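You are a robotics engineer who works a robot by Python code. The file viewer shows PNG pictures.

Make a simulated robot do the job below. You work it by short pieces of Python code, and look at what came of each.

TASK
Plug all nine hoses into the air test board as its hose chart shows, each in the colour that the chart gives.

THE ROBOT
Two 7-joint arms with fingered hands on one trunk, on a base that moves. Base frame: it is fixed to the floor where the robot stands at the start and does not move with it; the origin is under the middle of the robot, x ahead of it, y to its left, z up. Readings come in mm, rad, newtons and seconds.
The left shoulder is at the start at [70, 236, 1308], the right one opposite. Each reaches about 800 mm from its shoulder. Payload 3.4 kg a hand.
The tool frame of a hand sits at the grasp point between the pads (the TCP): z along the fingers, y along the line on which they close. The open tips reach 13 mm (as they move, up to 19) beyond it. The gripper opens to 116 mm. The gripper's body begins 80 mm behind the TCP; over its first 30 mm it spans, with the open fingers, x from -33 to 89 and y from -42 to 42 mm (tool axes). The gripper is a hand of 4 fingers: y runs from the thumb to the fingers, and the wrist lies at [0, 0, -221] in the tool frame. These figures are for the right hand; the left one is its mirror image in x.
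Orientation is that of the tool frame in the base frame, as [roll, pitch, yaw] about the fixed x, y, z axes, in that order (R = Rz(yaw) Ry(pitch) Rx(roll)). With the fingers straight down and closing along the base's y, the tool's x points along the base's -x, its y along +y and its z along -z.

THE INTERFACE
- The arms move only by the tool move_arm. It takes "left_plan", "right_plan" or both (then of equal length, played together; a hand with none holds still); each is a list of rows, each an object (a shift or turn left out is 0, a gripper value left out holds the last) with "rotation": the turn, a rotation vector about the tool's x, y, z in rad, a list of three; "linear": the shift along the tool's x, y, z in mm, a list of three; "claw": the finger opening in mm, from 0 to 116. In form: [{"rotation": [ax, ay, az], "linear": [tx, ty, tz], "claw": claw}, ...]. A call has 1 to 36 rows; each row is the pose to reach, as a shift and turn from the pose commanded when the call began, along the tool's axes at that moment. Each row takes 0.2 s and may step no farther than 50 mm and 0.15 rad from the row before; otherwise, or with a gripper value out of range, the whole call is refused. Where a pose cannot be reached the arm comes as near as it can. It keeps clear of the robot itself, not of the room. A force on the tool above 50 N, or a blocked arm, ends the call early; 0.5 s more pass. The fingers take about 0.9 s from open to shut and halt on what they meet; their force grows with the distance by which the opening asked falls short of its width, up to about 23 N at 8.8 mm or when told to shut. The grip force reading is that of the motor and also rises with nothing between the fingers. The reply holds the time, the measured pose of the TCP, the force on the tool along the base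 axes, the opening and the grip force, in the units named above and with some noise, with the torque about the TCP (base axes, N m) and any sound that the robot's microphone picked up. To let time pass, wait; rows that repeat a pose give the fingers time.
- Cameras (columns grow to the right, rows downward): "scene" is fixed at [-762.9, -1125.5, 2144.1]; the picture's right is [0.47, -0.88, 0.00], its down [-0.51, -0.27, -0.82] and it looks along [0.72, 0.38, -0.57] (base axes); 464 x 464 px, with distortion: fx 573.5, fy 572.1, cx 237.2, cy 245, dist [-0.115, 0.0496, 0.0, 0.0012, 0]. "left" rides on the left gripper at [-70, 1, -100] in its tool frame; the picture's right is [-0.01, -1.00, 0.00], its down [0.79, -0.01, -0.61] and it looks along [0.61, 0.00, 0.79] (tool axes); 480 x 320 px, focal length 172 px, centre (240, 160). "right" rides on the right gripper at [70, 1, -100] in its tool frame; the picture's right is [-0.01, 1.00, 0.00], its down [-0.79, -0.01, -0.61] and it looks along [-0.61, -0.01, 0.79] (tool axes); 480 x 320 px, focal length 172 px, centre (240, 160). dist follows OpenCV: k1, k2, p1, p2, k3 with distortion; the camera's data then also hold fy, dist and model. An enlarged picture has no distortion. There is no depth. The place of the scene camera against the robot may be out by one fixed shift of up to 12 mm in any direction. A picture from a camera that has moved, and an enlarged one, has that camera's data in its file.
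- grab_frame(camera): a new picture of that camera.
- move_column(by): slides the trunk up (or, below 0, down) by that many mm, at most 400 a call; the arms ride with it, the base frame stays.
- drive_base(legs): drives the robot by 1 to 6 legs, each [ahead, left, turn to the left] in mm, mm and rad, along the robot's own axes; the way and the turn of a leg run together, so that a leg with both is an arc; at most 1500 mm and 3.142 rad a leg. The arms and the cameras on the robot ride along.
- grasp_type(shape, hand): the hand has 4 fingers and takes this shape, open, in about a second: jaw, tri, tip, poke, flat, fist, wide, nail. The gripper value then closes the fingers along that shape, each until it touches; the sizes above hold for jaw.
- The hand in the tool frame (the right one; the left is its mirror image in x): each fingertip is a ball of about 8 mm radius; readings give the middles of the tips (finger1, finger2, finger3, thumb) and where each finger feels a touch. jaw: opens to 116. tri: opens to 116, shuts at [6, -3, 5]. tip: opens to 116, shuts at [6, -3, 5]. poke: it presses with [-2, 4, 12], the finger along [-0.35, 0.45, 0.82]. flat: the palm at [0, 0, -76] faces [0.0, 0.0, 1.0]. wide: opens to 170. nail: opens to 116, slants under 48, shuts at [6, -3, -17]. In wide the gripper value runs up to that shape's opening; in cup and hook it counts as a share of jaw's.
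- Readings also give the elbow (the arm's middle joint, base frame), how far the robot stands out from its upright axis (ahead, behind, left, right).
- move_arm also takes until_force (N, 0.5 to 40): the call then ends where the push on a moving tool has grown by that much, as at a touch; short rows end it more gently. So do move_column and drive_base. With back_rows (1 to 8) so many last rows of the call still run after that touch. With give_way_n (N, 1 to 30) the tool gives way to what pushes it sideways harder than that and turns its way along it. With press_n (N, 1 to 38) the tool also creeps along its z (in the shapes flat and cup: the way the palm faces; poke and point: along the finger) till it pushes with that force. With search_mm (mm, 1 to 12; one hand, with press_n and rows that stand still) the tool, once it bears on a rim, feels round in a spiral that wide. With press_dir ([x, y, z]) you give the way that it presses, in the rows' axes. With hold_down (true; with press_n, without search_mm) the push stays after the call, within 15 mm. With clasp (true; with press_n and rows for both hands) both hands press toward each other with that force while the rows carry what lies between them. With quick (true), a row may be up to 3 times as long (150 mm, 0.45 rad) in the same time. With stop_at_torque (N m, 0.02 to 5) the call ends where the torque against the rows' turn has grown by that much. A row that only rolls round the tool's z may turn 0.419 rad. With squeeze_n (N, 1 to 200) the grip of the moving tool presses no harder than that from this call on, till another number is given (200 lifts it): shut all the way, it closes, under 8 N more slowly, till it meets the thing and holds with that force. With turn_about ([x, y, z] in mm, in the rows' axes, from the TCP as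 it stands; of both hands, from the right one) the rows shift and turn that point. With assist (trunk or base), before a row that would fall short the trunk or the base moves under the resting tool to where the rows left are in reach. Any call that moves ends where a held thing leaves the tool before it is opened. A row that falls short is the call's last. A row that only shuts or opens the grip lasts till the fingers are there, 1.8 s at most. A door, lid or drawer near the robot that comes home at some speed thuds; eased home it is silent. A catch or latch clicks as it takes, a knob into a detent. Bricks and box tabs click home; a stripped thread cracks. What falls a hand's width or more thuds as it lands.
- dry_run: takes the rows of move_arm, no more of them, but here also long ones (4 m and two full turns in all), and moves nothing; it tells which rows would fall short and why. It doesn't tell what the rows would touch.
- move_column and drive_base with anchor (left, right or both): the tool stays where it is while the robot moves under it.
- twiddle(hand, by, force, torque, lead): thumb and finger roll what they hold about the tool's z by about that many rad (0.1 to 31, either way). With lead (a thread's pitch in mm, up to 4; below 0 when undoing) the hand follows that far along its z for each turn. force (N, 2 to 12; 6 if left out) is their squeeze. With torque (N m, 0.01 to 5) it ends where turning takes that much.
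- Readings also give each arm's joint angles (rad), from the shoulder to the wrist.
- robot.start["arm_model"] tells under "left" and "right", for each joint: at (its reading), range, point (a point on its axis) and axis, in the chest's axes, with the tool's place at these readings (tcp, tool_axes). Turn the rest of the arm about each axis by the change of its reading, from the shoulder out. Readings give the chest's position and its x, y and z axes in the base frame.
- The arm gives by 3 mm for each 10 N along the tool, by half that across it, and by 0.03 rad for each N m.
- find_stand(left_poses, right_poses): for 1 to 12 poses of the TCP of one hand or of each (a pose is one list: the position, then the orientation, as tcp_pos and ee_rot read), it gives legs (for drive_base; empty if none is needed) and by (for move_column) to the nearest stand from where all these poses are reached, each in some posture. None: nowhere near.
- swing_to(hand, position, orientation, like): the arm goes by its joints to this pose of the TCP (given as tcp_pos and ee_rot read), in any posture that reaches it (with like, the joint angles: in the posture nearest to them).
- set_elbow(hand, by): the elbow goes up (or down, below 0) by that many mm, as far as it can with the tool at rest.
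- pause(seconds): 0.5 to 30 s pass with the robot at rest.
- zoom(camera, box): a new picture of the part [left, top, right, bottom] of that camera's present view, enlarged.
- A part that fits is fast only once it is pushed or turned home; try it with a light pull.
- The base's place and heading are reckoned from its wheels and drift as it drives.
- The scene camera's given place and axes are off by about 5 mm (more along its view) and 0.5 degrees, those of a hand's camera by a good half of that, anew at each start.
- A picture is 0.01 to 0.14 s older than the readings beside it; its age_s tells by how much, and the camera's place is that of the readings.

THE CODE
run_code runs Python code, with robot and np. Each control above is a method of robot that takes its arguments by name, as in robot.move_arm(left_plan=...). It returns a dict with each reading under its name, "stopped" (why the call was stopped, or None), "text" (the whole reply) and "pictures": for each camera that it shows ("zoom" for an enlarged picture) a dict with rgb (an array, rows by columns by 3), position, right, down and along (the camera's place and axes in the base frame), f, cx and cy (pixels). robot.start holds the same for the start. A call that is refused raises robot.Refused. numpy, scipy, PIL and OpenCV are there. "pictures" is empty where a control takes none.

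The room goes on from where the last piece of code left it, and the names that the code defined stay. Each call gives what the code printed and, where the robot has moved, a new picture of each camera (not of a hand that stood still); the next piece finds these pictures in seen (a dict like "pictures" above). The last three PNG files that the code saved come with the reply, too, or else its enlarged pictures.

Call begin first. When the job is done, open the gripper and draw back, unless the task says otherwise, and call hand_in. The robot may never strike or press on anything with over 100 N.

Request:
begin()

```text
The code runs in /workdir/runs/start0.
t: 0.0
left_tcp_pos: [526.0, 57.4, 1390.5]
left_ee_rot: [3.141, 0.0, 3.141]
left_ft_force: [0.5, 0.2, -0.7]
left_ft_torque: [0.01, 0.0, -0.03]
left_finger_gap: 115.8
left_gripper_force: 0.0
left_shape: jaw
left_fingertips: [[-19.2, 65.9, 3.9], [18.5, 66.5, 5.3], [19.3, -66.0, 5.9], [-19.9, -65.3, 4.8]]
left_joint angles: [2.236, -0.07, -1.847, 0.485, -0.969, 2.009, -0.972]
left_elbow: [288.0, 187.6, 1467.2]
right_tcp_pos: [279.5, -209.2, 1388.5]
right_ee_rot: [3.14, -0.001, 3.139]
right_ft_force: [-0.2, -0.1, -0.8]
right_ft_torque: [0.02, 0.03, -0.01]
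right_finger_gap: 116.1
right_gripper_force: 0.2
right_shape: jaw
right_fingertips: [[19.5, 65.8, 4.5], [-19.1, 66.3, 5.1], [-19.4, -66.6, 5.5], [18.9, -66.1, 5.3]]
right_joint angles: [0.213, 2.484, 0.586, 1.967, -0.398, 1.738, 2.279]
right_elbow: [45.9, -390.5, 1530.4]
trunk travel left (down, up): [-815.0, 125.0]
robot x, y, heading: [0.5, 8.2, 0.001]
stands out: [621.0, 263.0, 291.0, 468.0]
chest position: [3.2, -1.2, 1308.4]
chest axes: [[1.0, 0.0, -0.0021], [0.0, 1.0, 0.0009], [0.0021, -0.0009, 1.0]]
at 0 s; pictures: scene, right, left
```

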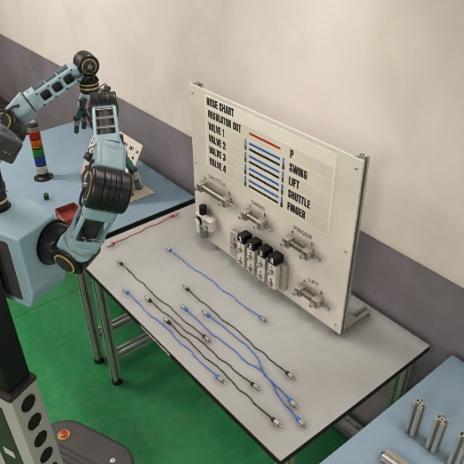

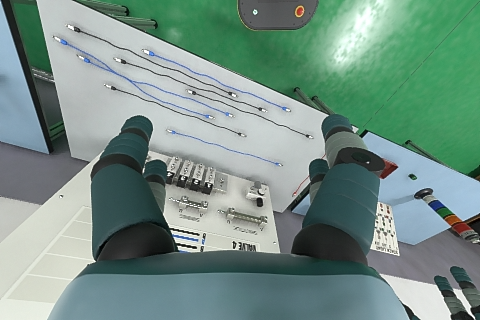

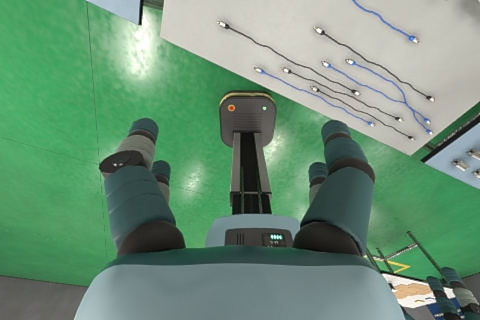

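```python
import json, os, time
from PIL import Image
print(robot.start.keys())
print(robot.start['arm_model'])
for k,v in robot.start['pictures'].items():
    print(k,{a:b for a,b in v.items() if a!='rgb'})
def save(p,name,s=1):
    im=Image.fromarray(p['rgb'] if isinstance(p,dict) else p)
    if s!=1: im=im.resize((int(im.width*s),int(im.height*s)),Image.LANCZOS)
    im.save(name)
z=robot.zoom(camera='scene',box=[190,80,350,240]); p=z['pictures']['zoom']; print(p['rgb'].shape,{a:b for a,b in p.items() if a!='rgb'}); save(p,'a.png',2)
z=robot.zoom(camera='scene',box=[185,170,345,330]); p=z['pictures']['zoom']; save(p,'b.png',2)
z=robot.zoom(camera='scene',box=[90,200,330,440]); p=z['pictures']['zoom']; save(p,'c.png',2)
```

```text
dict_keys(['stopped', 'text', 't', 'left_tcp_pos', 'left_ee_rot', 'left_ft_force', 'left_ft_torque', 'left_finger_gap', 'left_gripper_force', 'left_shape', 'left_fingertips', 'left_joint angles', 'left_elbow', 'right_tcp_pos', 'right_ee_rot', 'right_ft_force', 'right_ft_torque', 'right_finger_gap', 'right_gripper_force', 'right_shape', 'right_fingertips', 'right_joint angles', 'right_elbow', 'trunk travel left (down, up)', 'robot x, y, heading', 'stands out', 'chest position', 'chest axes', 'pictures', 'arm_model'])
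{'left': {'at': [2.23629, -0.07034, -1.84621, 0.48573, -0.96796, 2.00905, -0.97197], 'range': [[-1.15192, 2.96706], [-0.40143, 2.56563], [-2.56563, 2.56563], [0.03491, 2.51327], [-2.86234, 2.86234], [-2.00713, 2.00713], [-3.00197, 3.00197]], 'point': [[67.2, 170.3, 0.1], [67.2, 237.2, 0.0], [131.5, 231.5, 50.7], [284.8, 190.6, 161.7], [364.9, 164.5, 217.9], [518.9, 59.2, 306.1], [519.1, 59.2, 251.1]], 'axis': [[0.0, -1.0, 0.0009], [-0.6191, 0.0007, 0.7853], [-0.7834, 0.0698, -0.6176], [0.6108, 0.2706, -0.7441], [-0.7465, 0.51, -0.4273], [0.5636, 0.826, 0.0012], [-0.0034, 0.0009, 1.0]], 'slides': [False, False, False, False, False, False, False], 'tcp': [519.7, 59.0, 84.6], 'tool_axes': [[-1.0, -0.0001, -0.0034], [-0.0001, 1.0, -0.0009], [0.0034, -0.0009, -1.0]]}, 'right': {'at': [0.21293, 2.48343, 0.5873, 1.96716, -0.39741, 1.7387, 2.2801], 'range': [[-1.15192, 2.96706], [-0.40143, 2.56563], [-2.56563, 2.56563], [0.03491, 2.51327], [-2.86234, 2.86234], [-2.00713, 2.00713], [-3.00197, 3.00197]], 'point': [[67.2, -168.1, 0.4], [67.2, -235.0, 0.4], [53.4, -285.1, 63.9], [42.3, -389.5, 226.5], [118.8, -338.6, 269.2], [273.3, -206.4, 304.3], [273.5, -206.4, 249.3]], 'axis': [[0.0, -1.0, 0.0009], [-0.977, -0.0002, -0.2134], [-0.1688, -0.611, 0.7734], [-0.65, 0.6589, 0.3787], [0.7487, 0.6406, 0.1704], [-0.6498, 0.7601, -0.0029], [0.0044, 0.0, -1.0]], 'slides': [False, False, False, False, False, False, False], 'tcp': [274.3, -206.4, 82.9], 'tool_axes': [[-1.0, 0.002, -0.0044], [0.002, 1.0, 0.0], [0.0044, 0.0, -1.0]]}}
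scene {'position': array([ -762.9, -1125.5,  2144.1]), 'right': array([ 0.4672, -0.8842,  0.    ]), 'down': array([-0.5071, -0.2679, -0.8192]), 'along': array([ 0.7243,  0.3827, -0.5735]), 'f': 573.5, 'cx': 237.2, 'cy': 245.0, 'fy': 572.1, 'dist': array([-0.115 ,  0.0496,  0.    ,  0.0012,  0.    ]), 'model': 'radial', 'age_s': 0.115}
right {'position': array([ 208. , -208.2, 1488.5]), 'right': array([0.0108, 0.9999, 0.0027]), 'down': array([ 0.7951, -0.0103,  0.6063]), 'along': array([ 0.6063, -0.0044, -0.7952]), 'f': 172.5, 'cx': 240.0, 'cy': 160.0, 'age_s': 0.115}
left {'position': array([ 597.1,   57. , 1490.1]), 'right': array([ 8.9e-03, -1.0e+00, -9.0e-04]), 'down': array([-0.7944, -0.0075,  0.6073]), 'along': array([-0.6073, -0.0046, -0.7945]), 'f': 172.5, 'cx': 240.0, 'cy': 160.0, 'age_s': 0.105}
(464, 464, 3) {'position': array([ -762.9, -1125.5,  2144.1]), 'right': array([ 0.4672, -0.8842,  0.    ]), 'down': array([-0.5071, -0.2679, -0.8192]), 'along': array([ 0.7243,  0.3827, -0.5735]), 'f': 1636.0, 'cx': 137.1, 'cy': 478.2, 'age_s': 0.115}
at 0 s; pictures: a.png, b.png, c.png
```

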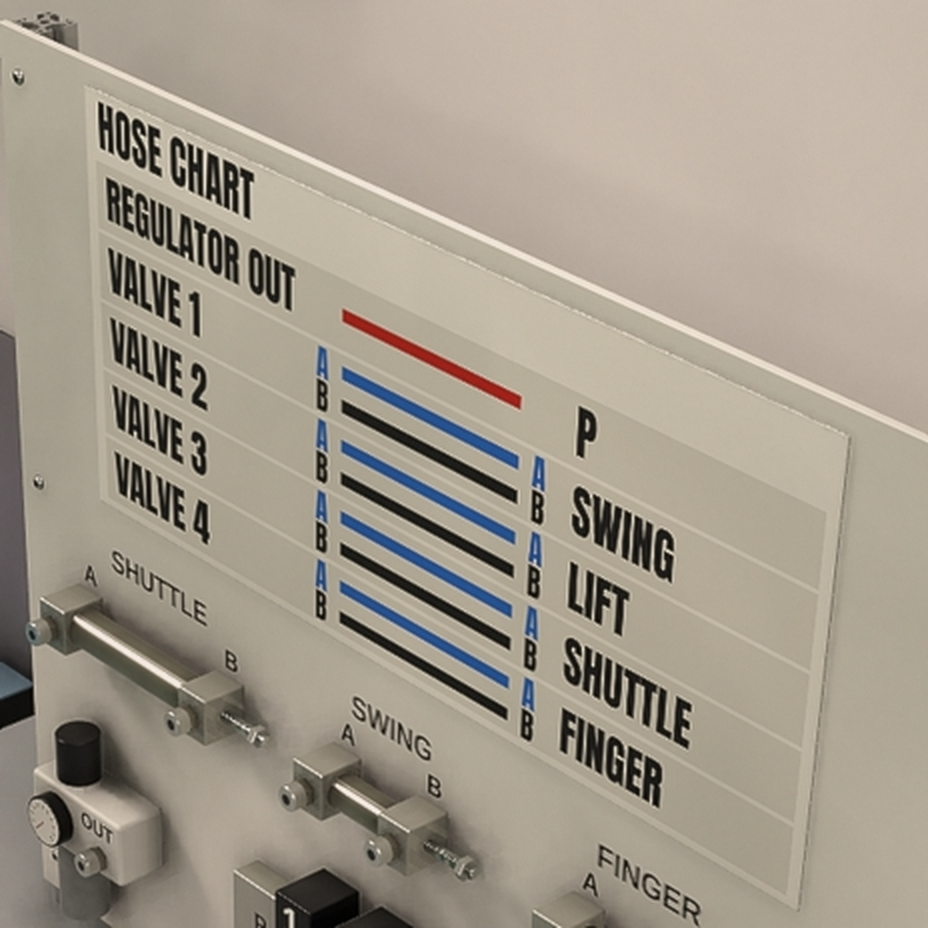

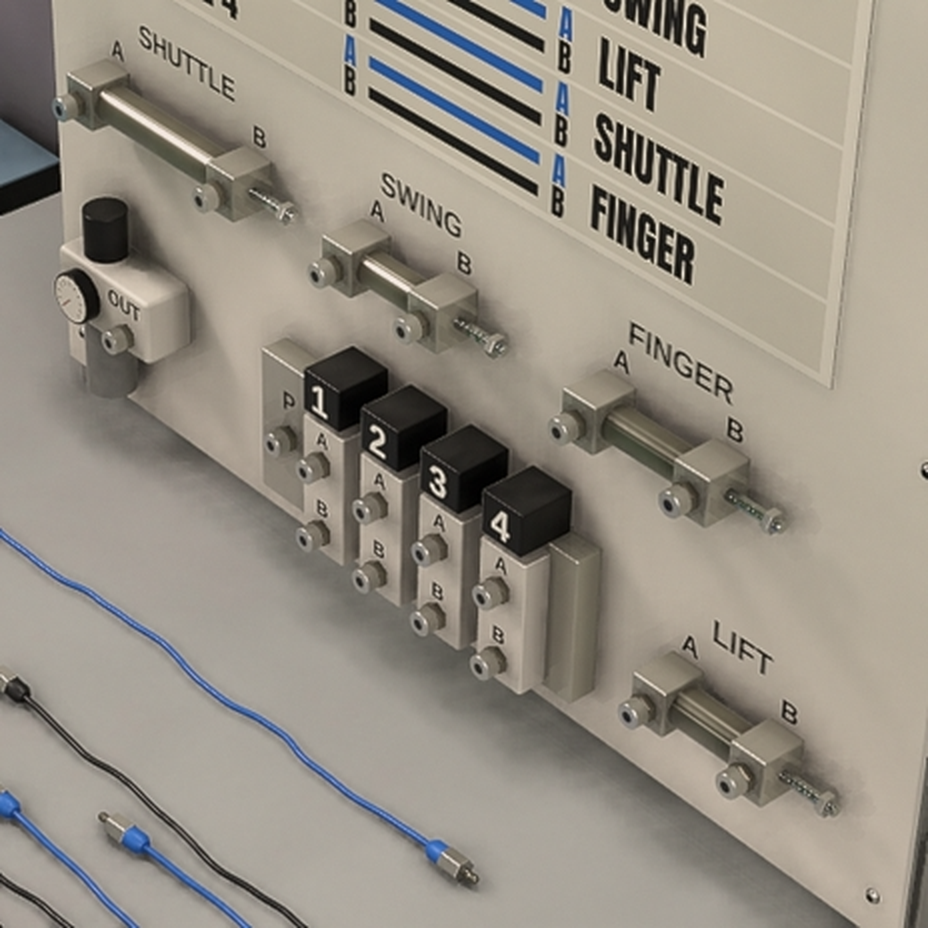

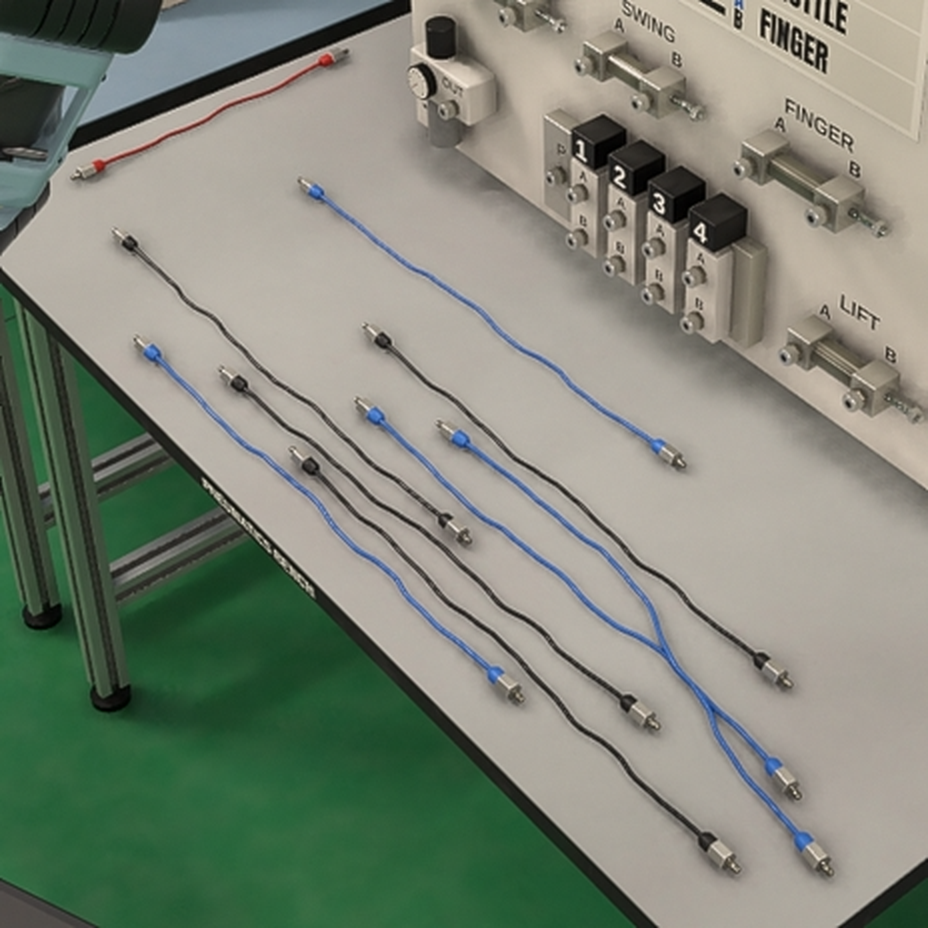

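```python
from scipy.spatial.transform import Rotation as Rot
import cv2
np.set_printoptions(precision=2,suppress=True,linewidth=160)
def cam_axes(p):
    M=np.array([p['right'],p['down'],p['along']],float).T
    U,S,Vt=np.linalg.svd(M); return U@Vt
def ray(p,u,v):
    M=cam_axes(p)
    if 'dist' in p and p['dist'] is not None:
        K=np.array([[p['f'],0,p['cx']],[0,p.get('fy',p['f']),p['cy']],[0,0,1]])
        x,y=cv2.undistortPoints(np.array([[[u,v]]],float),K,np.array(p['dist'],float))[0,0]
    else:
        x=(u-p['cx'])/p['f']; y=(v-p['cy'])/p.get('fy',p['f'])
    d=M@np.array([x,y,1.]); return np.array(p['position'],float),d/np.linalg.norm(d)
def proj(p,X):
    M=cam_axes(p); c=M.T@(np.array(X,float)-p['position'])
    if 'dist' in p and p['dist'] is not None:
        K=np.array([[p['f'],0,p['cx']],[0,p.get('fy',p['f']),p['cy']],[0,0,1]])
        return cv2.projectPoints(c.reshape(1,3),np.zeros(3),np.zeros(3),K,np.array(p['dist'],float))[0][0,0]
    return np.array([p['cx']+p['f']*c[0]/c[2],p['cy']+p.get('fy',p['f'])*c[1]/c[2]])
def tri(rays):
    A=np.zeros((3,3));b=np.zeros(3)
    for o,d in rays:
        P=np.eye(3)-np.outer(d,d);A+=P;b+=P@o
    X=np.linalg.solve(A,b)
    return X,[float(np.linalg.norm((np.eye(3)-np.outer(d,d))@(X-o))) for o,d in rays]
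def onz(p,u,v,z):
    o,d=ray(p,u,v); return o+d*(z-o[2])/d[2]
def onplane(p,u,v,P0,n):
    o,d=ray(p,u,v); return o+d*((P0-o)@n)/(d@n)
def zm(cam,box):
    return robot.zoom(camera=cam,box=[int(b) for b in box])['pictures']['zoom']
zb=zm('scene',[185,170,345,330]); zc=zm('scene',[90,200,330,440])
r1=zm('right',[150,135,290,255]); save(r1,'a.png',2); print(r1['rgb'].shape)
r2=zm('right',[40,10,330,190]); save(r2,'b.png',2); print(r2['rgb'].shape)
l1=zm('left',[200,0,460,160]); save(l1,'c.png',2); print(l1['rgb'].shape)
```

```text
(320, 480, 3)
(320, 480, 3)
(320, 480, 3)
at 0 s; pictures: a.png, b.png, c.png
```

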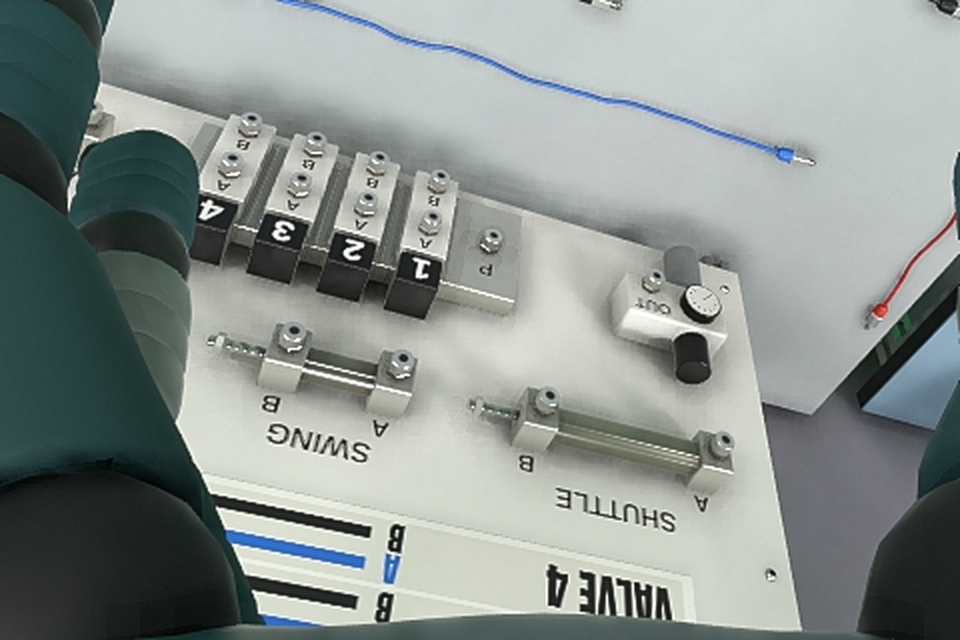

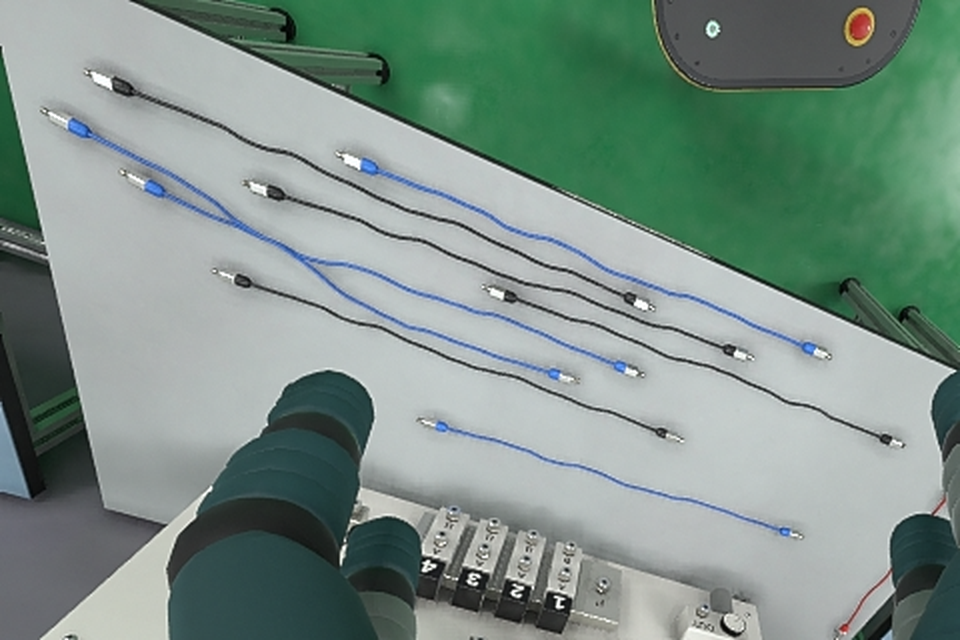

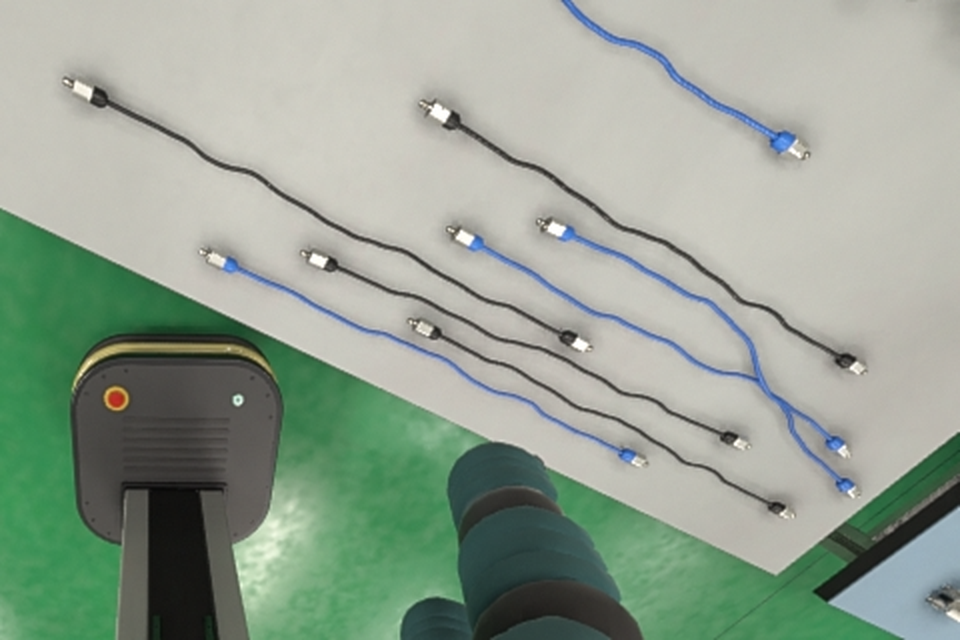

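```python
sb={'ShA':(62,108),'ShB':(202,200),'SwA':(318,271),'SwB':(404,330),'FiA':(559,429),'FiB':(670,505),'LiA':(630,715),'LiB':(728,786),'OUT':(111,342),'P':(274,442),
'1A':(307,468),'1B':(306,538),'2A':(363,509),'2B':(363,579),'3A':(423,552),'3B':(421,622),'4A':(484,596),'4B':(482,666)}
rb={'ShA':(724,440),'ShB':(547,398),'SwA':(402,359),'SwB':(293,332),'OUT':(654,277),'P':(492,237),'1A':(431,218),'1B':(440,177),'2A':(367,198),'2B':(378,159),'3A':(299,179),'3B':(315,140),'4A':(231,160),'4B':(250,121)}
P0={}
for k in rb:
    X,e=tri([ray(zb,sb[k][0]/2,sb[k][1]/2),ray(r1,rb[k][0]/2,rb[k][1]/2)]); P0[k]=X; print(k,X,np.round(e,1))
# plugs
pl={'b1L':((145,347),(820,352),(218,259)),'b1R':((508,688),(352,161),(634,459)),
'k1L':((120,236),(897,443),(83,91)),'k1R':((457,531),(497,293),(580,343)),
'k2L':((230,377),(742,354),(318,260)),'k2R':((641,715),(260,188),(738,442)),
'k3L':((301,457),(643,303),(423,328)),'k3R':((722,856),(103,81),(784,511)),
'k4L':((374,333),(674,437),(438,111)),'k4R':((776,673),(228,277),(855,366)),
'b4R':((673,457),(428,424),(797,149))}
for k,v in pl.items():
    X,e=tri([ray(zc,v[0][0]/2,v[0][1]/2),ray(r2,v[1][0]/2,v[1][1]/2),ray(l1,v[2][0]/2,v[2][1]/2)]); print(k,X,np.round(e,1))
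```

```text
ShA [ 819.59 -109.95 1082.43] [7.7 7.7]
ShB [ 769.54 -242.3  1078.31] [6.2 6.2]
SwA [ 730.5  -343.43 1075.57] [8. 8.]
SwB [ 703.18 -415.43 1072.1 ] [6.8 6.8]
OUT [ 794.16 -155.73  933.38] [4.7 4.7]
P [ 761.79 -295.37  916.98] [5.8 5.8]
1A [ 720.99 -340.69  937.07] [6.1 6.1]
1B [ 721.55 -340.05  882.94] [5.1 5.1]
2A [ 700.66 -390.26  935.16] [6.4 6.4]
2B [ 701.81 -390.86  881.76] [5.1 5.1]
3A [ 680.93 -441.4   933.52] [6. 6.]
3B [ 681.97 -441.17  879.98] [5. 5.]
4A [ 662.27 -491.43  931.17] [5.6 5.6]
4B [ 662.76 -491.88  878.15] [4.9 4.9]
b1L [475.75 -11.26 805.05] [3.9 3.6 2.6]
b1R [ 269.06 -522.51  798.8 ] [1.6 2.6 3.1]
k1L [602.18 112.77 811.39] [5.4 4.5 3.1]
k1R [ 401.26 -398.44  802.42] [1.4 2.2 1.6]
k2L [ 476.56 -108.42  805.91] [2.4 2.8 1.9]
k2R [ 292.52 -629.39  800.04] [2.3 1.5 1.3]
k3L [ 414.56 -228.56  805.06] [2.  3.2 2.1]
k3R [ 201.37 -741.56  798.05] [2.3 0.7 1.8]
k4L [ 593.33 -192.73  805.83] [2.6 3.5 1.6]
k4R [ 381.14 -706.08  799.74] [4.1 2.1 2.1]
b4R [ 570.92 -523.04  802.1 ] [4.4 2.9 3. ]
at 0 s; pictures: none, as the robot has not moved
```

```python
sc=robot.start['pictures']['scene']
V=np.array([P0[k] for k in ['1A','2A','3A','4A','1B','2B','3B','4B']])
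d=(V[0]+V[4]-V[3]-V[7]); yaw0=np.arctan2(d[1],d[0])-np.pi/2; print(yaw0)
d=P0['ShA']-P0['ShB']; print(np.arctan2(d[1],d[0])-np.pi/2)
RB=Rot.from_euler('z',yaw0).as_matrix()
def toB(X): return RB.T@np.array(X,float)
for k in P0: print(k,toB(P0[k]))
for nm,p,uv in [('FL',zc,(0,137)),('FR',l1,(388.5,287.5)),('FRs',sc,(281,461)),('BR',sc,(430,345)),('BRr',r2,(52,254)),('BL',r1,(406,207)),('edge',r2,(225,75)),('edgeL',l1,(0,104))]:
    print(nm,toB(onz(p,*uv,797)))
r=robot.grasp_type(shape='tip',hand='right'); print(r['text'])
z=zm('scene',[60,100,170,210]); save(z,'a.png',2)
save(robot.grab_frame(camera='right')['pictures']['right'],'b.png',2)
```

```text
-0.3704303429387137
-0.3615765338825325
ShA [ 803.8   194.21 1082.43]
ShB [ 805.06   52.72 1078.31]
SwA [ 805.28  -55.69 1075.57]
SwB [ 805.88 -132.68 1072.1 ]
OUT [796.67 142.33 933.38]
P [817.05   0.45 916.98]
1A [795.42 -56.58 937.07]
1B [795.71 -55.77 882.94]
2A [ 794.41 -110.14  935.16]
2B [ 795.7  -110.29  881.76]
3A [ 794.54 -164.95  933.52]
3B [ 795.42 -164.36  879.98]
4A [ 795.25 -218.35  931.17]
4B [ 795.88 -218.59  878.15]
FL [401.76 371.46 797.  ]
FR [ 381.76 -701.17  797.  ]
FRs [ 380.45 -715.58  797.  ]
BR [1059.92 -728.39  797.  ]
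BRr [1035.63 -720.59  797.  ]
BL [1072.02  481.84  797.  ]
edge [ 395.44 -300.23  797.  ]
edgeL [412.3  369.82 797.  ]
t: 0.9
left_tcp_pos: [526.1, 57.3, 1390.3]
left_ee_rot: [3.139, -0.001, 3.141]
left_ft_force: [-0.1, -0.4, -0.4]
left_ft_torque: [-0.01, 0.0, 0.01]
left_finger_gap: 115.8
left_gripper_force: 0.1
left_shape: jaw
left_fingertips: [[-19.2, 65.9, 3.9], [18.5, 66.5, 5.3], [19.3, -66.0, 5.9], [-19.9, -65.3, 4.8]]
left_joint angles: [2.234, -0.075, -1.847, 0.478, -0.969, 2.012, -0.976]
left_elbow: [290.0, 186.2, 1471.7]
right_tcp_pos: [279.1, -209.0, 1389.0]
right_ee_rot: [3.14, -0.003, 3.139]
right_ft_force: [-0.7, 0.4, -0.2]
right_ft_torque: [-0.03, 0.01, 0.02]
right_finger_gap: 116.1
right_gripper_force: 0.1
right_shape: tip
right_fingertips: [[19.5, 65.8, 4.5], [-19.1, 66.3, 5.1], [-19.4, -66.6, 5.5], [18.9, -66.1, 5.3]]
right_joint angles: [0.213, 2.484, 0.588, 1.965, -0.396, 1.74, 2.279]
right_elbow: [45.6, -389.7, 1535.3]
trunk travel left (down, up): [-815.0, 125.0]
robot x, y, heading: [0.5, 8.2, 0.001]
stands out: [621.0, 263.0, 291.0, 468.0]
chest position: [3.2, -1.2, 1308.4]
chest axes: [[1.0, 0.0, -0.0021], [0.0, 1.0, 0.0008], [0.0021, -0.0008, 1.0]]
at 1 s; pictures: scene, a.png, b.png
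```

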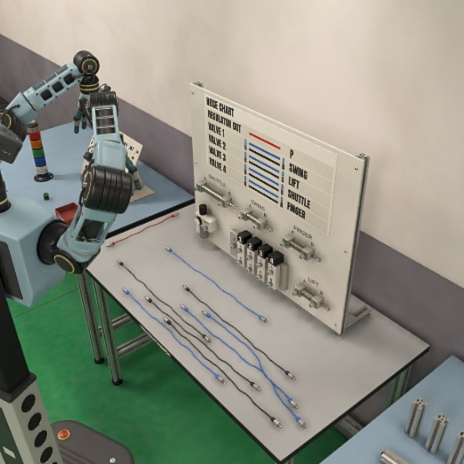

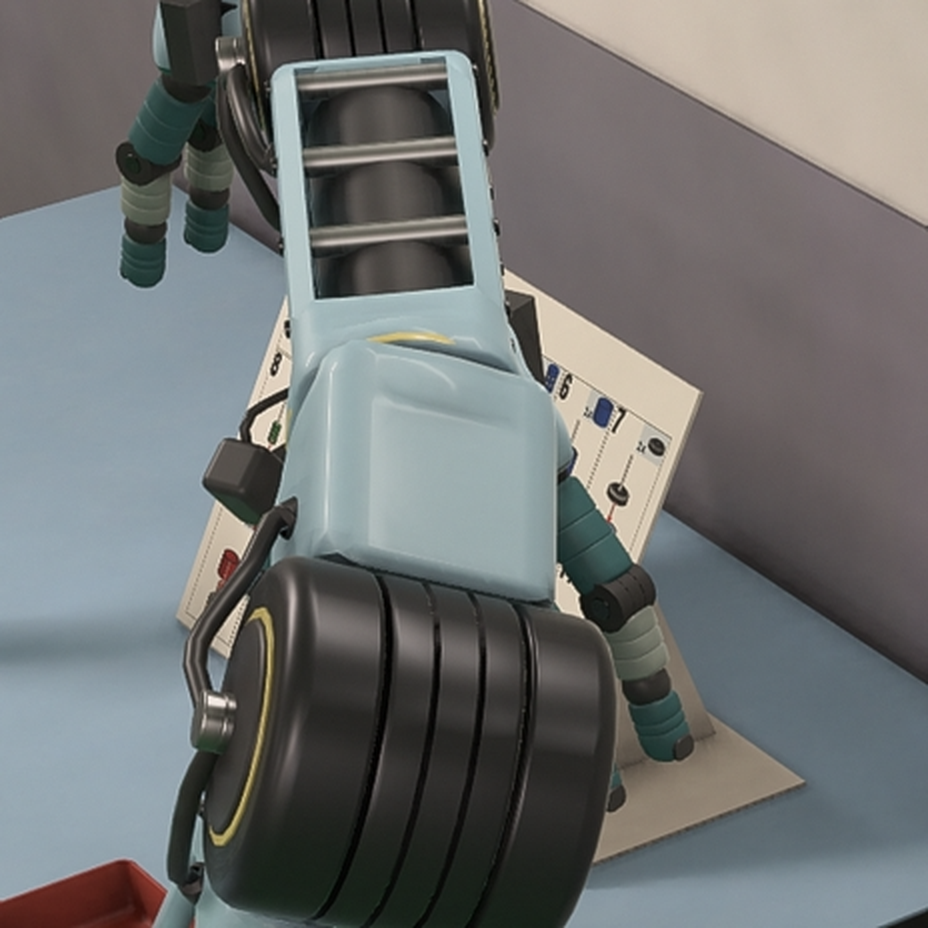

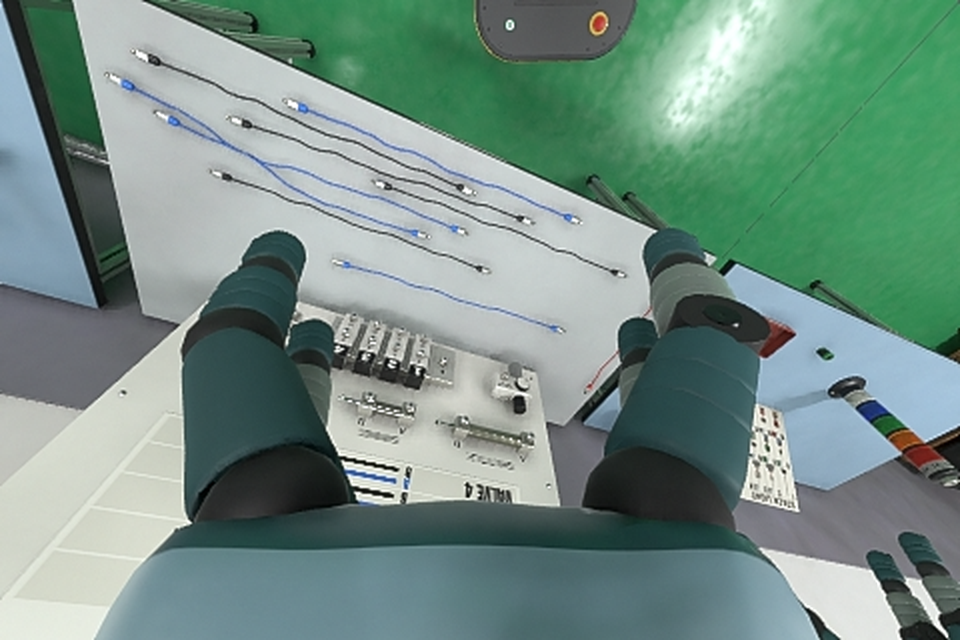

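```python
def row(lin=(0,0,0),rot=(0,0,0),claw=None):
    d={'linear':[float(x) for x in lin],'rotation':[float(x) for x in rot]}
    if claw is not None: d['claw']=float(claw)
    return d
ims=[]
for sh in ['tip','tri','nail']:
    robot.grasp_type(shape=sh,hand='right')
    for c in [60,40,28,16,0]:
        r=robot.move_arm(right_plan=[row(claw=c)]*3)
        print(sh,c,r['right_finger_gap'],r['right_fingertips'],r['right_gripper_force'])
        if c in (40,16): ims.append(robot.grab_frame(camera='right')['pictures']['right']['rgb'])
    robot.move_arm(right_plan=[row(claw=116)]*3)
save(np.vstack([np.hstack(ims[i:i+2]) for i in (0,2,4)]),'a.png')
print(r['text'])
```

```text
tip 60 58.9 [[18.5, 37.3, 4.9], [-19.0, 37.4, 5.8], [-18.9, -36.3, 5.2], [18.8, -37.4, 4.3]] 0.0
tip 40 38.4 [[17.8, 27.9, 4.9], [-19.4, 27.5, 5.0], [-18.8, -27.9, 5.3], [18.9, -27.6, 5.4]] 0.0
tip 28 27.0 [[18.8, 22.0, 4.9], [-19.1, 21.9, 5.2], [-19.3, -21.4, 5.0], [18.9, -21.8, 5.5]] 0.1
tip 16 14.3 [[19.2, 15.4, 4.2], [-19.0, 15.2, 4.2], [-18.9, -14.9, 4.5], [19.2, -16.2, 5.2]] 0.1
tip 0 0.0 [[19.3, 6.1, 4.5], [-18.8, 4.8, 4.0], [-18.9, -5.6, 3.3], [18.2, -3.1, 3.9]] 22.7
tri 60 58.6 [[19.1, 37.9, 5.1], [-18.4, 36.8, 4.1], [-18.1, -37.3, 4.5], [19.3, -37.3, 3.8]] 0.1
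tri 40 39.4 [[18.9, 26.5, 4.4], [-18.7, 27.3, 3.7], [-19.5, -27.0, 3.8], [18.7, -27.5, 5.6]] 0.0
tri 28 27.7 [[19.1, 20.8, 4.0], [-19.4, 22.1, 3.3], [-19.6, -22.5, 4.5], [19.3, -21.6, 5.0]] 0.1
tri 16 15.8 [[18.7, 14.8, 4.7], [-19.1, 14.7, 3.2], [-19.1, -14.9, 4.5], [18.8, -15.5, 4.2]] 0.0
tri 0 0.0 [[19.1, 4.4, 4.3], [-18.9, 4.8, 4.5], [-19.1, -4.7, 3.9], [19.0, -6.2, 4.1]] 23.3
nail 60 60.3 [[19.4, 38.2, -6.5], [-18.9, 38.0, -6.0], [-19.2, -37.8, -7.0], [19.2, -37.8, -6.6]] 0.1
nail 40 39.1 [[19.5, 25.5, -17.1], [-19.9, 25.7, -16.1], [-19.3, -24.9, -15.6], [19.4, -26.0, -16.2]] 0.1
nail 28 28.1 [[18.6, 22.1, -17.8], [-19.2, 22.7, -17.1], [-19.4, -22.0, -18.2], [18.9, -21.5, -17.7]] 0.0
nail 16 15.7 [[18.4, 16.7, -18.9], [-19.5, 16.0, -18.2], [-19.2, -15.9, -18.1], [19.3, -15.8, -17.4]] 0.0
nail 0 0.2 [[19.0, 4.9, -18.9], [-19.0, 5.1, -18.9], [-19.0, -5.4, -19.1], [19.5, -4.2, -18.3]] 22.9
t: 27.6
left_tcp_pos: [526.1, 57.3, 1390.3]
left_ee_rot: [3.139, -0.001, 3.141]
left_ft_force: [1.0, -0.9, 0.2]
left_mean force: [-0.14, -0.01, 0.18]
left_ft_torque: [0.02, 0.04, 0.02]
left_finger_gap: 115.8
left_gripper_force: 0.0
left_shape: jaw
left_fingertips: [[-19.2, 65.9, 3.9], [18.5, 66.5, 5.3], [19.3, -66.0, 5.9], [-19.9, -65.3, 4.8]]
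left_joint angles: [2.234, -0.075, -1.847, 0.478, -0.969, 2.012, -0.976]
left_elbow: [290.0, 186.2, 1471.7]
right_tcp_pos: [279.2, -207.2, 1390.8]
right_ee_rot: [3.14, -0.003, 3.139]
right_ft_force: [-0.1, 0.7, -0.4]
right_mean force: [0.11, -0.08, -0.04]
right_ft_torque: [-0.01, 0.02, 0.03]
right_finger_gap: 0.2
right_gripper_force: 22.9
right_shape: nail
right_fingertips: [[19.0, 4.9, -18.9], [-19.0, 5.1, -18.9], [-19.0, -5.4, -19.1], [19.5, -4.2, -18.3]]
right_joint angles: [0.215, 2.484, 0.59, 1.969, -0.393, 1.74, 2.283]
right_elbow: [46.8, -391.1, 1534.6]
right joints allow a turn about the tool's z of: [0.698, -5.76]
trunk travel left (down, up): [-815.0, 125.0]
robot x, y, heading: [0.5, 8.2, 0.001]
stands out: [621.0, 263.0, 291.0, 468.0]
chest position: [3.2, -1.2, 1308.4]
chest axes: [[1.0, 0.0, -0.0021], [0.0, 1.0, 0.0009], [0.0021, -0.0009, 1.0]]
at 29 s; pictures: scene, a.png
```

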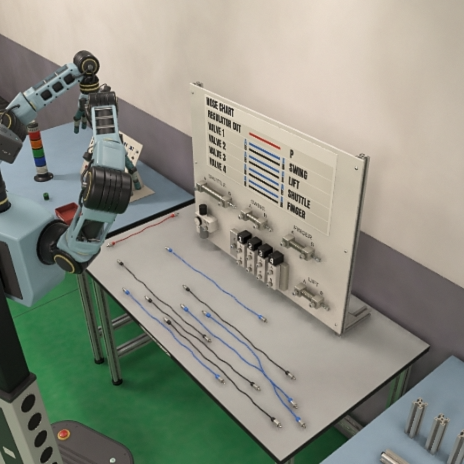

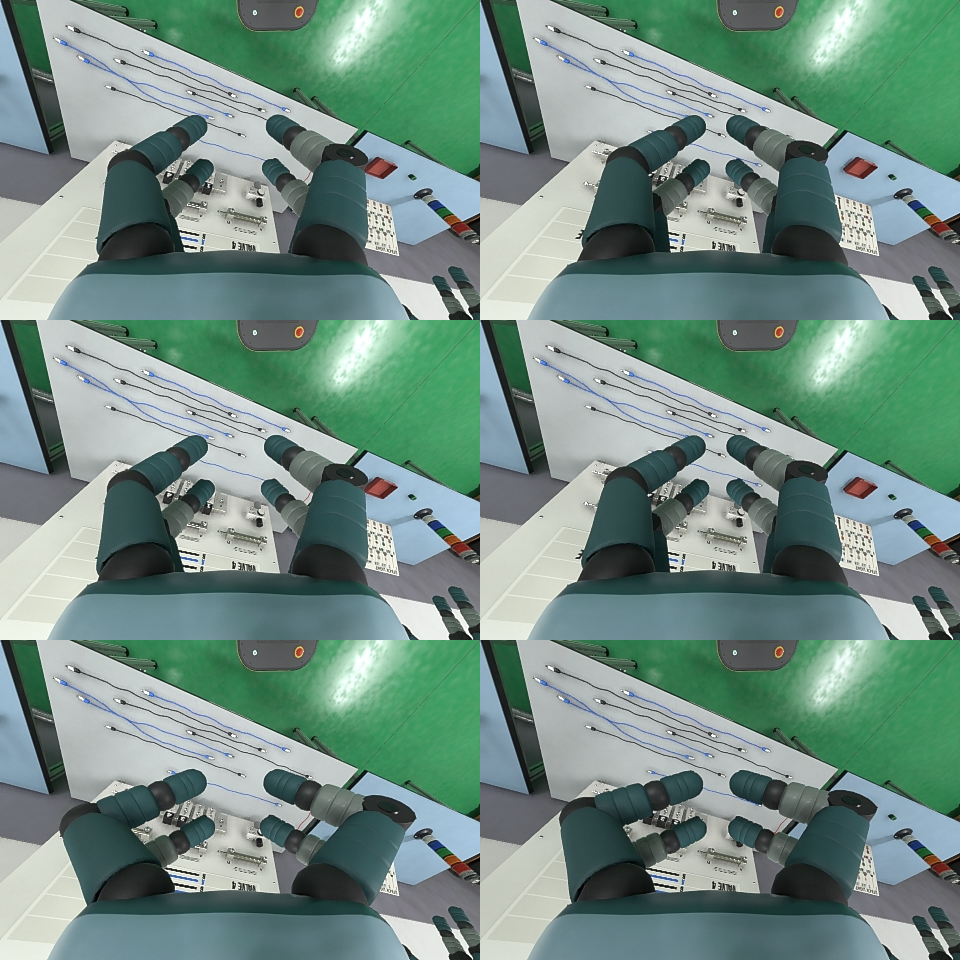

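```python
S={'r':r}
def upd(r):
    S['r']=r; return r
upd(robot.move_arm(right_plan=[row(claw=116)]*2)); upd(robot.grasp_type(shape='jaw',hand='right'))
AM=robot.start['arm_model']
def chest(r=None):
    r=r or S['r']; A=np.array(r['chest axes'],float).T; U,_,Vt=np.linalg.svd(A); return np.array(r['chest position'],float),U@Vt
def fk_c(h,q,pts=False):
    m=AM[h]; R=np.eye(3); t=np.zeros(3); P=[];Ax=[]
    for i in range(7):
        a=np.array(m['axis'][i]);a=a/np.linalg.norm(a);p=np.array(m['point'][i])
        P.append(R@p+t);Ax.append(R@a)
        Ri=Rot.from_rotvec(a*(q[i]-m['at'][i])).as_matrix()
        t=R@(p-Ri@p)+t; R=R@Ri
    T=np.array(m['tool_axes']).T; U,_,Vt=np.linalg.svd(T); T=U@Vt
    pos=R@np.array(m['tcp'])+t
    return (pos,R@T,np.array(P),np.array(Ax)) if pts else (pos,R@T)
def pose(h,r=None):
    r=r or S['r']; return np.array(r[h+'_tcp_pos'],float),Rot.from_euler('xyz',r[h+'_ee_rot']).as_matrix()
for h in ['left','right']:
    p,R=fk_c(h,S['r'][h+'_joint angles']); c,C=chest(); print(h,c+C@p,pose(h)[0])
    p,R,P,Ax=fk_c(h,np.zeros(7),True); print(p,R,P,Ax,sep='\n')
r=upd(robot.drive_base(legs=[[0,0,-0.37],[110,-138,0]])); print(r['text'])
```

```text
left [ 523.19   57.52 1391.44] [ 526.1   57.3 1390.3]
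[  68.74  236.47 -798.5 ]
[[ 0.  1.  0.]
 [ 1. -0. -0.]
 [-0.  0. -1.]]
[[  67.2   170.3     0.1 ]
 [  67.17  237.2     0.06]
 [  67.34  237.15  -82.02]
 [  96.4   237.   -273.46]
 [  67.92  236.87 -370.64]
 [  68.33  236.75 -577.  ]
 [  68.46  236.65 -632.  ]]
[[ 0. -1.  0.]
 [ 1. -0.  0.]
 [-0.  0.  1.]
 [-0. -1.  0.]
 [-0.  0.  1.]
 [-0. -1.  0.]
 [-0.  0.  1.]]
right [ 276.16 -206.65 1390.78] [ 279.2 -207.2 1390.7]
[  68.89 -235.81 -797.98]
[[-0.  1.  0.]
 [ 1.  0. -0.]
 [-0.  0. -1.]]
[[  67.2  -168.1     0.4 ]
 [  67.19 -235.      0.4 ]
 [  67.42 -235.11  -81.65]
 [  96.45 -235.27 -273.01]
 [  67.91 -235.34 -370.23]
 [  68.4  -235.51 -576.58]
 [  68.54 -235.59 -631.58]]
[[ 0. -1.  0.]
 [-1. -0. -0.]
 [ 0. -0. -1.]
 [ 0. -1.  0.]
 [ 0. -0. -1.]
 [ 0. -1.  0.]
 [ 0. -0. -1.]]
t: 33.7
left_tcp_pos: [563.2, -303.8, 1392.0]
left_ee_rot: [3.141, 0.0, 2.778]
left_ft_force: [-0.5, -0.1, 0.4]
left_ft_torque: [-0.01, 0.01, -0.01]
left_finger_gap: 115.8
left_gripper_force: 0.1
left_shape: jaw
left_fingertips: [[-19.2, 65.9, 3.9], [18.5, 66.5, 5.3], [19.3, -66.0, 5.9], [-19.9, -65.3, 4.8]]
left_joint angles: [2.236, -0.073, -1.847, 0.48, -0.969, 2.011, -0.974]
left_elbow: [386.7, -96.6, 1466.2]
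right_tcp_pos: [237.6, -463.4, 1389.8]
right_ee_rot: [3.139, -0.001, 2.776]
right_ft_force: [-0.7, 0.2, 0.1]
right_ft_torque: [0.02, 0.05, -0.01]
right_finger_gap: 115.3
right_gripper_force: 0.1
right_shape: jaw
right_fingertips: [[19.0, 66.0, 4.5], [-18.7, 66.6, 4.1], [-18.9, -66.3, 4.0], [18.9, -65.9, 5.7]]
right_joint angles: [0.216, 2.485, 0.59, 1.969, -0.393, 1.74, 2.283]
right_elbow: [-46.3, -553.9, 1533.1]
trunk travel left (down, up): [-815.0, 125.0]
robot x, y, heading: [55.5, -168.5, -0.364]
stands out: [620.0, 263.0, 292.0, 467.0]
chest position: [52.8, -172.1, 1308.7]
chest axes: [[0.9348, -0.3553, -0.0014], [0.3553, 0.9348, 0.0002], [0.0013, -0.0007, 1.0]]
at 34 s; pictures: scene, right, left
```

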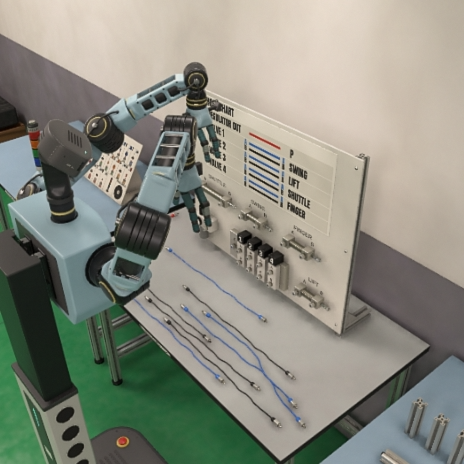

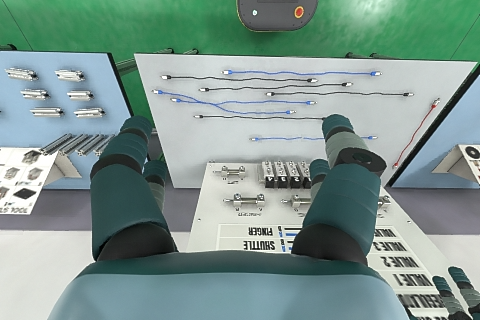

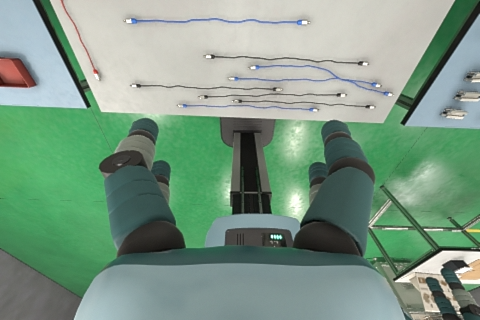

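```python
from scipy.optimize import least_squares
UP=np.array([0,0,1.])
def ori(h,psi,tilt,cam):
    # B-frame orientation; psi heading (deg), tilt from straight down toward heading (deg)
    ps,th=np.radians(psi),np.radians(tilt)
    a=np.array([np.cos(ps),np.sin(ps),0]); z=np.sin(th)*a-np.cos(th)*UP; f=np.cos(th)*a+np.sin(th)*UP
    s=(1 if cam=='front' else -1)*(1 if h=='right' else -1)
    x=s*f; return np.array([x,np.cross(z,x),z]).T
def poseB(h,r=None):
    p,R=pose(h,r); return RB.T@p,RB.T@R
def chestB(r=None):
    c,C=chest(r); return RB.T@c,RB.T@C
LIM=np.array(AM['left']['range'])
def _rod(a,t):
    K=np.array([[0,-a[2],a[1]],[a[2],0,-a[0]],[-a[1],a[0],0]]);return np.eye(3)+np.sin(t)*K+(1-np.cos(t))*K@K
_M={}
for h in AM:
    m=AM[h];A=np.array(m['axis']);A/=np.linalg.norm(A,axis=1)[:,None];T=np.array(m['tool_axes']).T;U,_,Vt=np.linalg.svd(T)
    _M[h]=(A,np.array(m['point']),np.array(m['at']),np.array(m['tcp']),U@Vt)
def fk_c(h,q,pts=False):
    A,Pp,at,tcp,T=_M[h]; R=np.eye(3); t=np.zeros(3); P=[];Ax=[]
    for i in range(7):
        P.append(R@Pp[i]+t);Ax.append(R@A[i]); Ri=_rod(A[i],q[i]-at[i]); t=R@(Pp[i]-Ri@Pp[i])+t; R=R@Ri
    return (R@tcp+t,R@T,np.array(P),np.array(Ax)) if pts else (R@tcp+t,R@T)
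def ik1(h,p,R,q0,ch=None,it=150,center=0.1):
    c,C=ch or chestB(); pc=C.T@(p-c); Rc=C.T@R; q=np.array(q0,float); mid=LIM.mean(1); half=(LIM[:,1]-LIM[:,0])/2
    for k in range(it):
        pp,RR,P,Ax=fk_c(h,q,True)
        e=np.r_[(pc-pp)/300,Rot.from_matrix(Rc@RR.T).as_rotvec()]
        J=np.vstack([np.cross(Ax,pp-P).T/300,Ax.T])
        Ji=J.T@np.linalg.inv(J@J.T+1e-3*np.eye(6))
        u=(q-mid)/half; g=-(u**5)*(center if k<it-15 else 0)*3
        dq=Ji@e+(np.eye(7)-Ji@J)@g
        m=np.abs(dq).max()
        if m>0.3: dq*=0.3/m
        q=np.clip(q+dq,LIM[:,0]+0.01,LIM[:,1]-0.01)
        if m<1e-4: break
    pp,RR,P,Ax=fk_c(h,q,True)
    err=np.linalg.norm(pc-pp)+300*np.linalg.norm(Rot.from_matrix(Rc@RR.T).as_rotvec())
    return q,err,c+C@P[3]
def margin(q): return float(np.minimum(q-LIM[:,0],LIM[:,1]-q).min())
rng=np.random.default_rng(0)
def iks(h,p,R,ch=None,n=14):
    out=[]
    for k in range(n):
        q,e,el=ik1(h,p,R,rng.uniform(LIM[:,0],LIM[:,1])*0.9,ch,it=90)
        if e<2 and not any(np.abs(q-o[0]).max()<0.4 for o in out): out.append((q,margin(q),el))
    return sorted(out,key=lambda o:-o[1])
print(chestB()[0],poseB('left')[0],poseB('right')[0])
c,C=chestB()
for dz in [0,-150]:
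  ch=(c+[30,0,dz],C)
  for nm,p,psi in [('ins',[770,-160,900],0),('insHi',[780,-160,1078],0),('pickL',[600,60,810],90),('pickR',[600,-400,810],-90)]:
    for tilt,cam in [(0,'rear'),(0,'front'),(65,'front')]:
        o=iks('right',np.array(p,float),ori('right',psi,tilt,cam),ch,8)
        print(dz,nm,tilt,cam,[(np.round(a,2),round(b,2),np.round(e)) for a,b,e in o[:2]])
```

```text
[ 111.52 -141.31 1308.7 ] [ 634.98  -79.31 1392.  ] [ 389.24 -345.95 1389.8 ]
0 ins 0 rear []
0 ins 0 front []
0 ins 65 front [(array([ 1.12,  0.09, -2.03,  1.08, -0.06, -1.02, -2.65]), 0.35, array([ 452., -373., 1177.])), (array([ 0.36, -0.11, -0.64,  1.08,  2.24,  0.66, -0.36]), 0.3, array([ 326., -330., 1064.]))]
0 insHi 0 rear []
0 insHi 0 front []
0 insHi 65 front [(array([ 0.45, -0.09, -0.6 ,  1.57, -0.5 , -1.07,  2.28]), 0.32, array([ 349., -336., 1075.])), (array([ 0.41, -0.15, -0.53,  1.57,  2.6 ,  1.03, -0.94]), 0.25, array([ 339., -319., 1073.]))]
0 pickL 0 rear []
0 pickL 0 front []
0 pickL 65 front []
0 pickR 0 rear [(array([ 1.04,  0.79, -1.7 ,  1.4 , -1.89,  1.02, -2.41]), 0.59, array([ 393., -549., 1198.])), (array([ 0.34,  0.52, -0.56,  1.4 ,  0.62, -1.47,  0.39]), 0.54, array([ 317., -498., 1087.]))]
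0 pickR 0 front [(array([ 0.9 ,  0.79, -1.49,  1.4 , -1.99,  1.1 ,  0.69]), 0.87, array([ 379., -550., 1179.])), (array([ 0.93,  0.8 , -1.54,  1.4 ,  1.17, -1.08, -2.44]), 0.56, array([ 382., -550., 1183.]))]
0 pickR 65 front []
-150 ins 0 rear []
-150 ins 0 front []
-150 ins 65 front [(array([ 0.37, -0.09, -0.59,  1.56, -0.56, -1.01,  2.3 ]), 0.31, array([ 331., -334.,  916.])), (array([ 0.35, -0.13, -0.56,  1.56,  2.56,  0.99, -0.88]), 0.28, array([ 326., -326.,  915.]))]
-150 insHi 0 rear []
-150 insHi 0 front []
-150 insHi 65 front [(array([ 0.79, -0.07, -0.62,  1.68, -0.26, -1.44,  2.19]), 0.33, array([ 419., -339.,  984.])), (array([ 0.66, -0.28, -0.45,  1.68,  2.69,  1.37, -1.16]), 0.12, array([ 389., -287.,  970.]))]
-150 pickL 0 rear []
-150 pickL 0 front []
-150 pickL 65 front [(array([ 1.36,  0.  , -2.19,  1.1 ,  0.49,  0.42,  2.51]), 0.38, array([ 474., -351., 1085.])), (array([ 0.72,  0.06, -1.11,  1.1 , -1.46,  0.72, -2.79]), 0.21, array([ 400., -364.,  960.]))]
-150 pickR 0 rear [(array([ 1.3 ,  1.01, -1.63,  1.77, -1.77,  1.32, -2.34]), 0.66, array([ 376., -590., 1112.])), (array([ 1.15,  1.  , -1.45,  1.77,  1.31, -1.39,  0.78]), 0.62, array([ 370., -590., 1093.]))]
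-150 pickR 0 front [(array([ 1.24,  1.01, -1.56,  1.77, -1.8 ,  1.35,  0.79]), 0.66, array([ 374., -590., 1105.])), (array([-1.13,  2.42,  0.57,  1.77,  1.83, -0.84, -2.36]), 0.02, array([ 417., -544., 1228.]))]
-150 pickR 65 front [(array([ 0.28, -0.3 , -0.19,  1.28,  1.78,  1.84,  0.08]), 0.1, array([ 309., -288.,  918.])), (array([ 1.41,  0.18, -2.22,  1.28,  1.19, -1.94, -1.92]), 0.07, array([ 477., -400., 1098.]))]
at 34 s; pictures: none, as the robot has not moved
```

```python
from scipy.spatial.transform import Slerp
def brief(h,r=None):
    r=r or S['r']; p,R=poseB(h,r)
    f=r.get(h+'_mean force',r[h+'_ft_force'])
    print(h,'t',r['t'],'stop',r['stopped'],'pB',np.round(p,1),'z',np.round(R[:,2],3),'F',np.round(RB.T@np.array(f),1),'gap',r[h+'_finger_gap'],'grip',r[h+'_gripper_force'],'q',np.round(r[h+'_joint angles'],2))
def extra(r=None):
    r=r or S['r']
    import re
    ks=('t:','left_','right_','trunk travel','robot x','stands out','chest ','left joints','right joints')
    for l in r['text'].split('\n'):
        if not l.startswith(ks) or 'touch' in l: print('  >>',l)
def plan_rows(h,wps,step=30,rstep=0.11,claw=None,hold=0,start=None):
    p0,R0=start or poseB(h); rows=[]; pa,Ra=p0,R0
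    for (pb,Rb) in wps:
        pb=np.array(pb,float) if pb is not None else pa; Rb=Ra if Rb is None else Rb
        rv=Rot.from_matrix(Ra.T@Rb).as_rotvec()
        n=max(1,int(np.ceil(max(np.linalg.norm(pb-pa)/step,np.linalg.norm(rv)/rstep))))
        for k in range(1,n+1):
            p=pa+(pb-pa)*k/n; R=Ra@Rot.from_rotvec(rv*k/n).as_matrix()
            rows.append(row(R0.T@(p-p0),Rot.from_matrix(R0.T@R).as_rotvec(),claw))
        pa,Ra=pb,Rb
    rows+= [rows[-1]]*hold
    return rows
def mv(h,p=None,R=None,step=30,rstep=0.11,claw=None,hold=0,wps=None,say=True,**kw):
    wps=wps or [(p,R)]
    rows=plan_rows(h,wps,step,rstep,claw,hold)
    if len(rows)>36: raise ValueError('too many rows %d'%len(rows))
    r=upd(robot.move_arm(**{h+'_plan':rows},**kw))
    if say: brief(h); extra()
    return r
def rel(h,d,**kw):
    # shift in B frame from the commanded pose
    p,R=poseB(h); return mv(h,p+np.array(d,float),R,**kw)
def swing(h,p,R,like=None):
    kw={} if like is None else {'like':[float(x) for x in like]}
    r=upd(robot.swing_to(hand=h,position=[float(x) for x in RB@np.array(p,float)],orientation=[float(x) for x in Rot.from_matrix(RB@R).as_euler('xyz')],**kw)); brief(h); extra(); return r
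def dry(h,wps,**k):
    r=robot.dry_run(**{h+'_plan':plan_rows(h,wps,**k)}); print(r['text'][:800])
def camB(p):
    q=dict(p)
    for k in ['position','right','down','along']: q[k]=RB.T@np.array(p[k],float)
    return q
def grab(cam): return camB(robot.grab_frame(camera=cam)['pictures'][cam])
def zoomB(cam,box): return camB(zm(cam,box))
mv('left',[470,200,1330],None)
pt=np.array([640,-190,1000.]); Rt=ori('right',0,65,'front')
for o in iks('right',pt,Rt): print(o)
```

```text
left t 37.4 stop None pB [ 466.6  200.2 1329.1] z [-0.  0. -1.] F [-0.7  0.1 -0.1] gap 115.8 grip 0.1 q [ 2.72  1.22 -2.09  1.86 -1.04  2.01 -0.91]
(array([-0.  ,  0.05, -0.64,  1.9 ,  2.44,  0.97, -0.78]), 0.41773181271791726, array([ 203.02, -372.86, 1033.33]))
(array([-0.07, -0.04, -0.57,  1.9 , -0.72, -0.9 ,  2.26]), 0.3590770752454367, array([ 185.95, -348.61, 1033.77]))
(array([ 1.71,  0.12, -2.44,  1.9 , -2.85,  1.39,  0.86]), 0.009999999999999787, array([ 455.25, -388.42, 1324.5 ]))
at 37 s; pictures: scene, left
```

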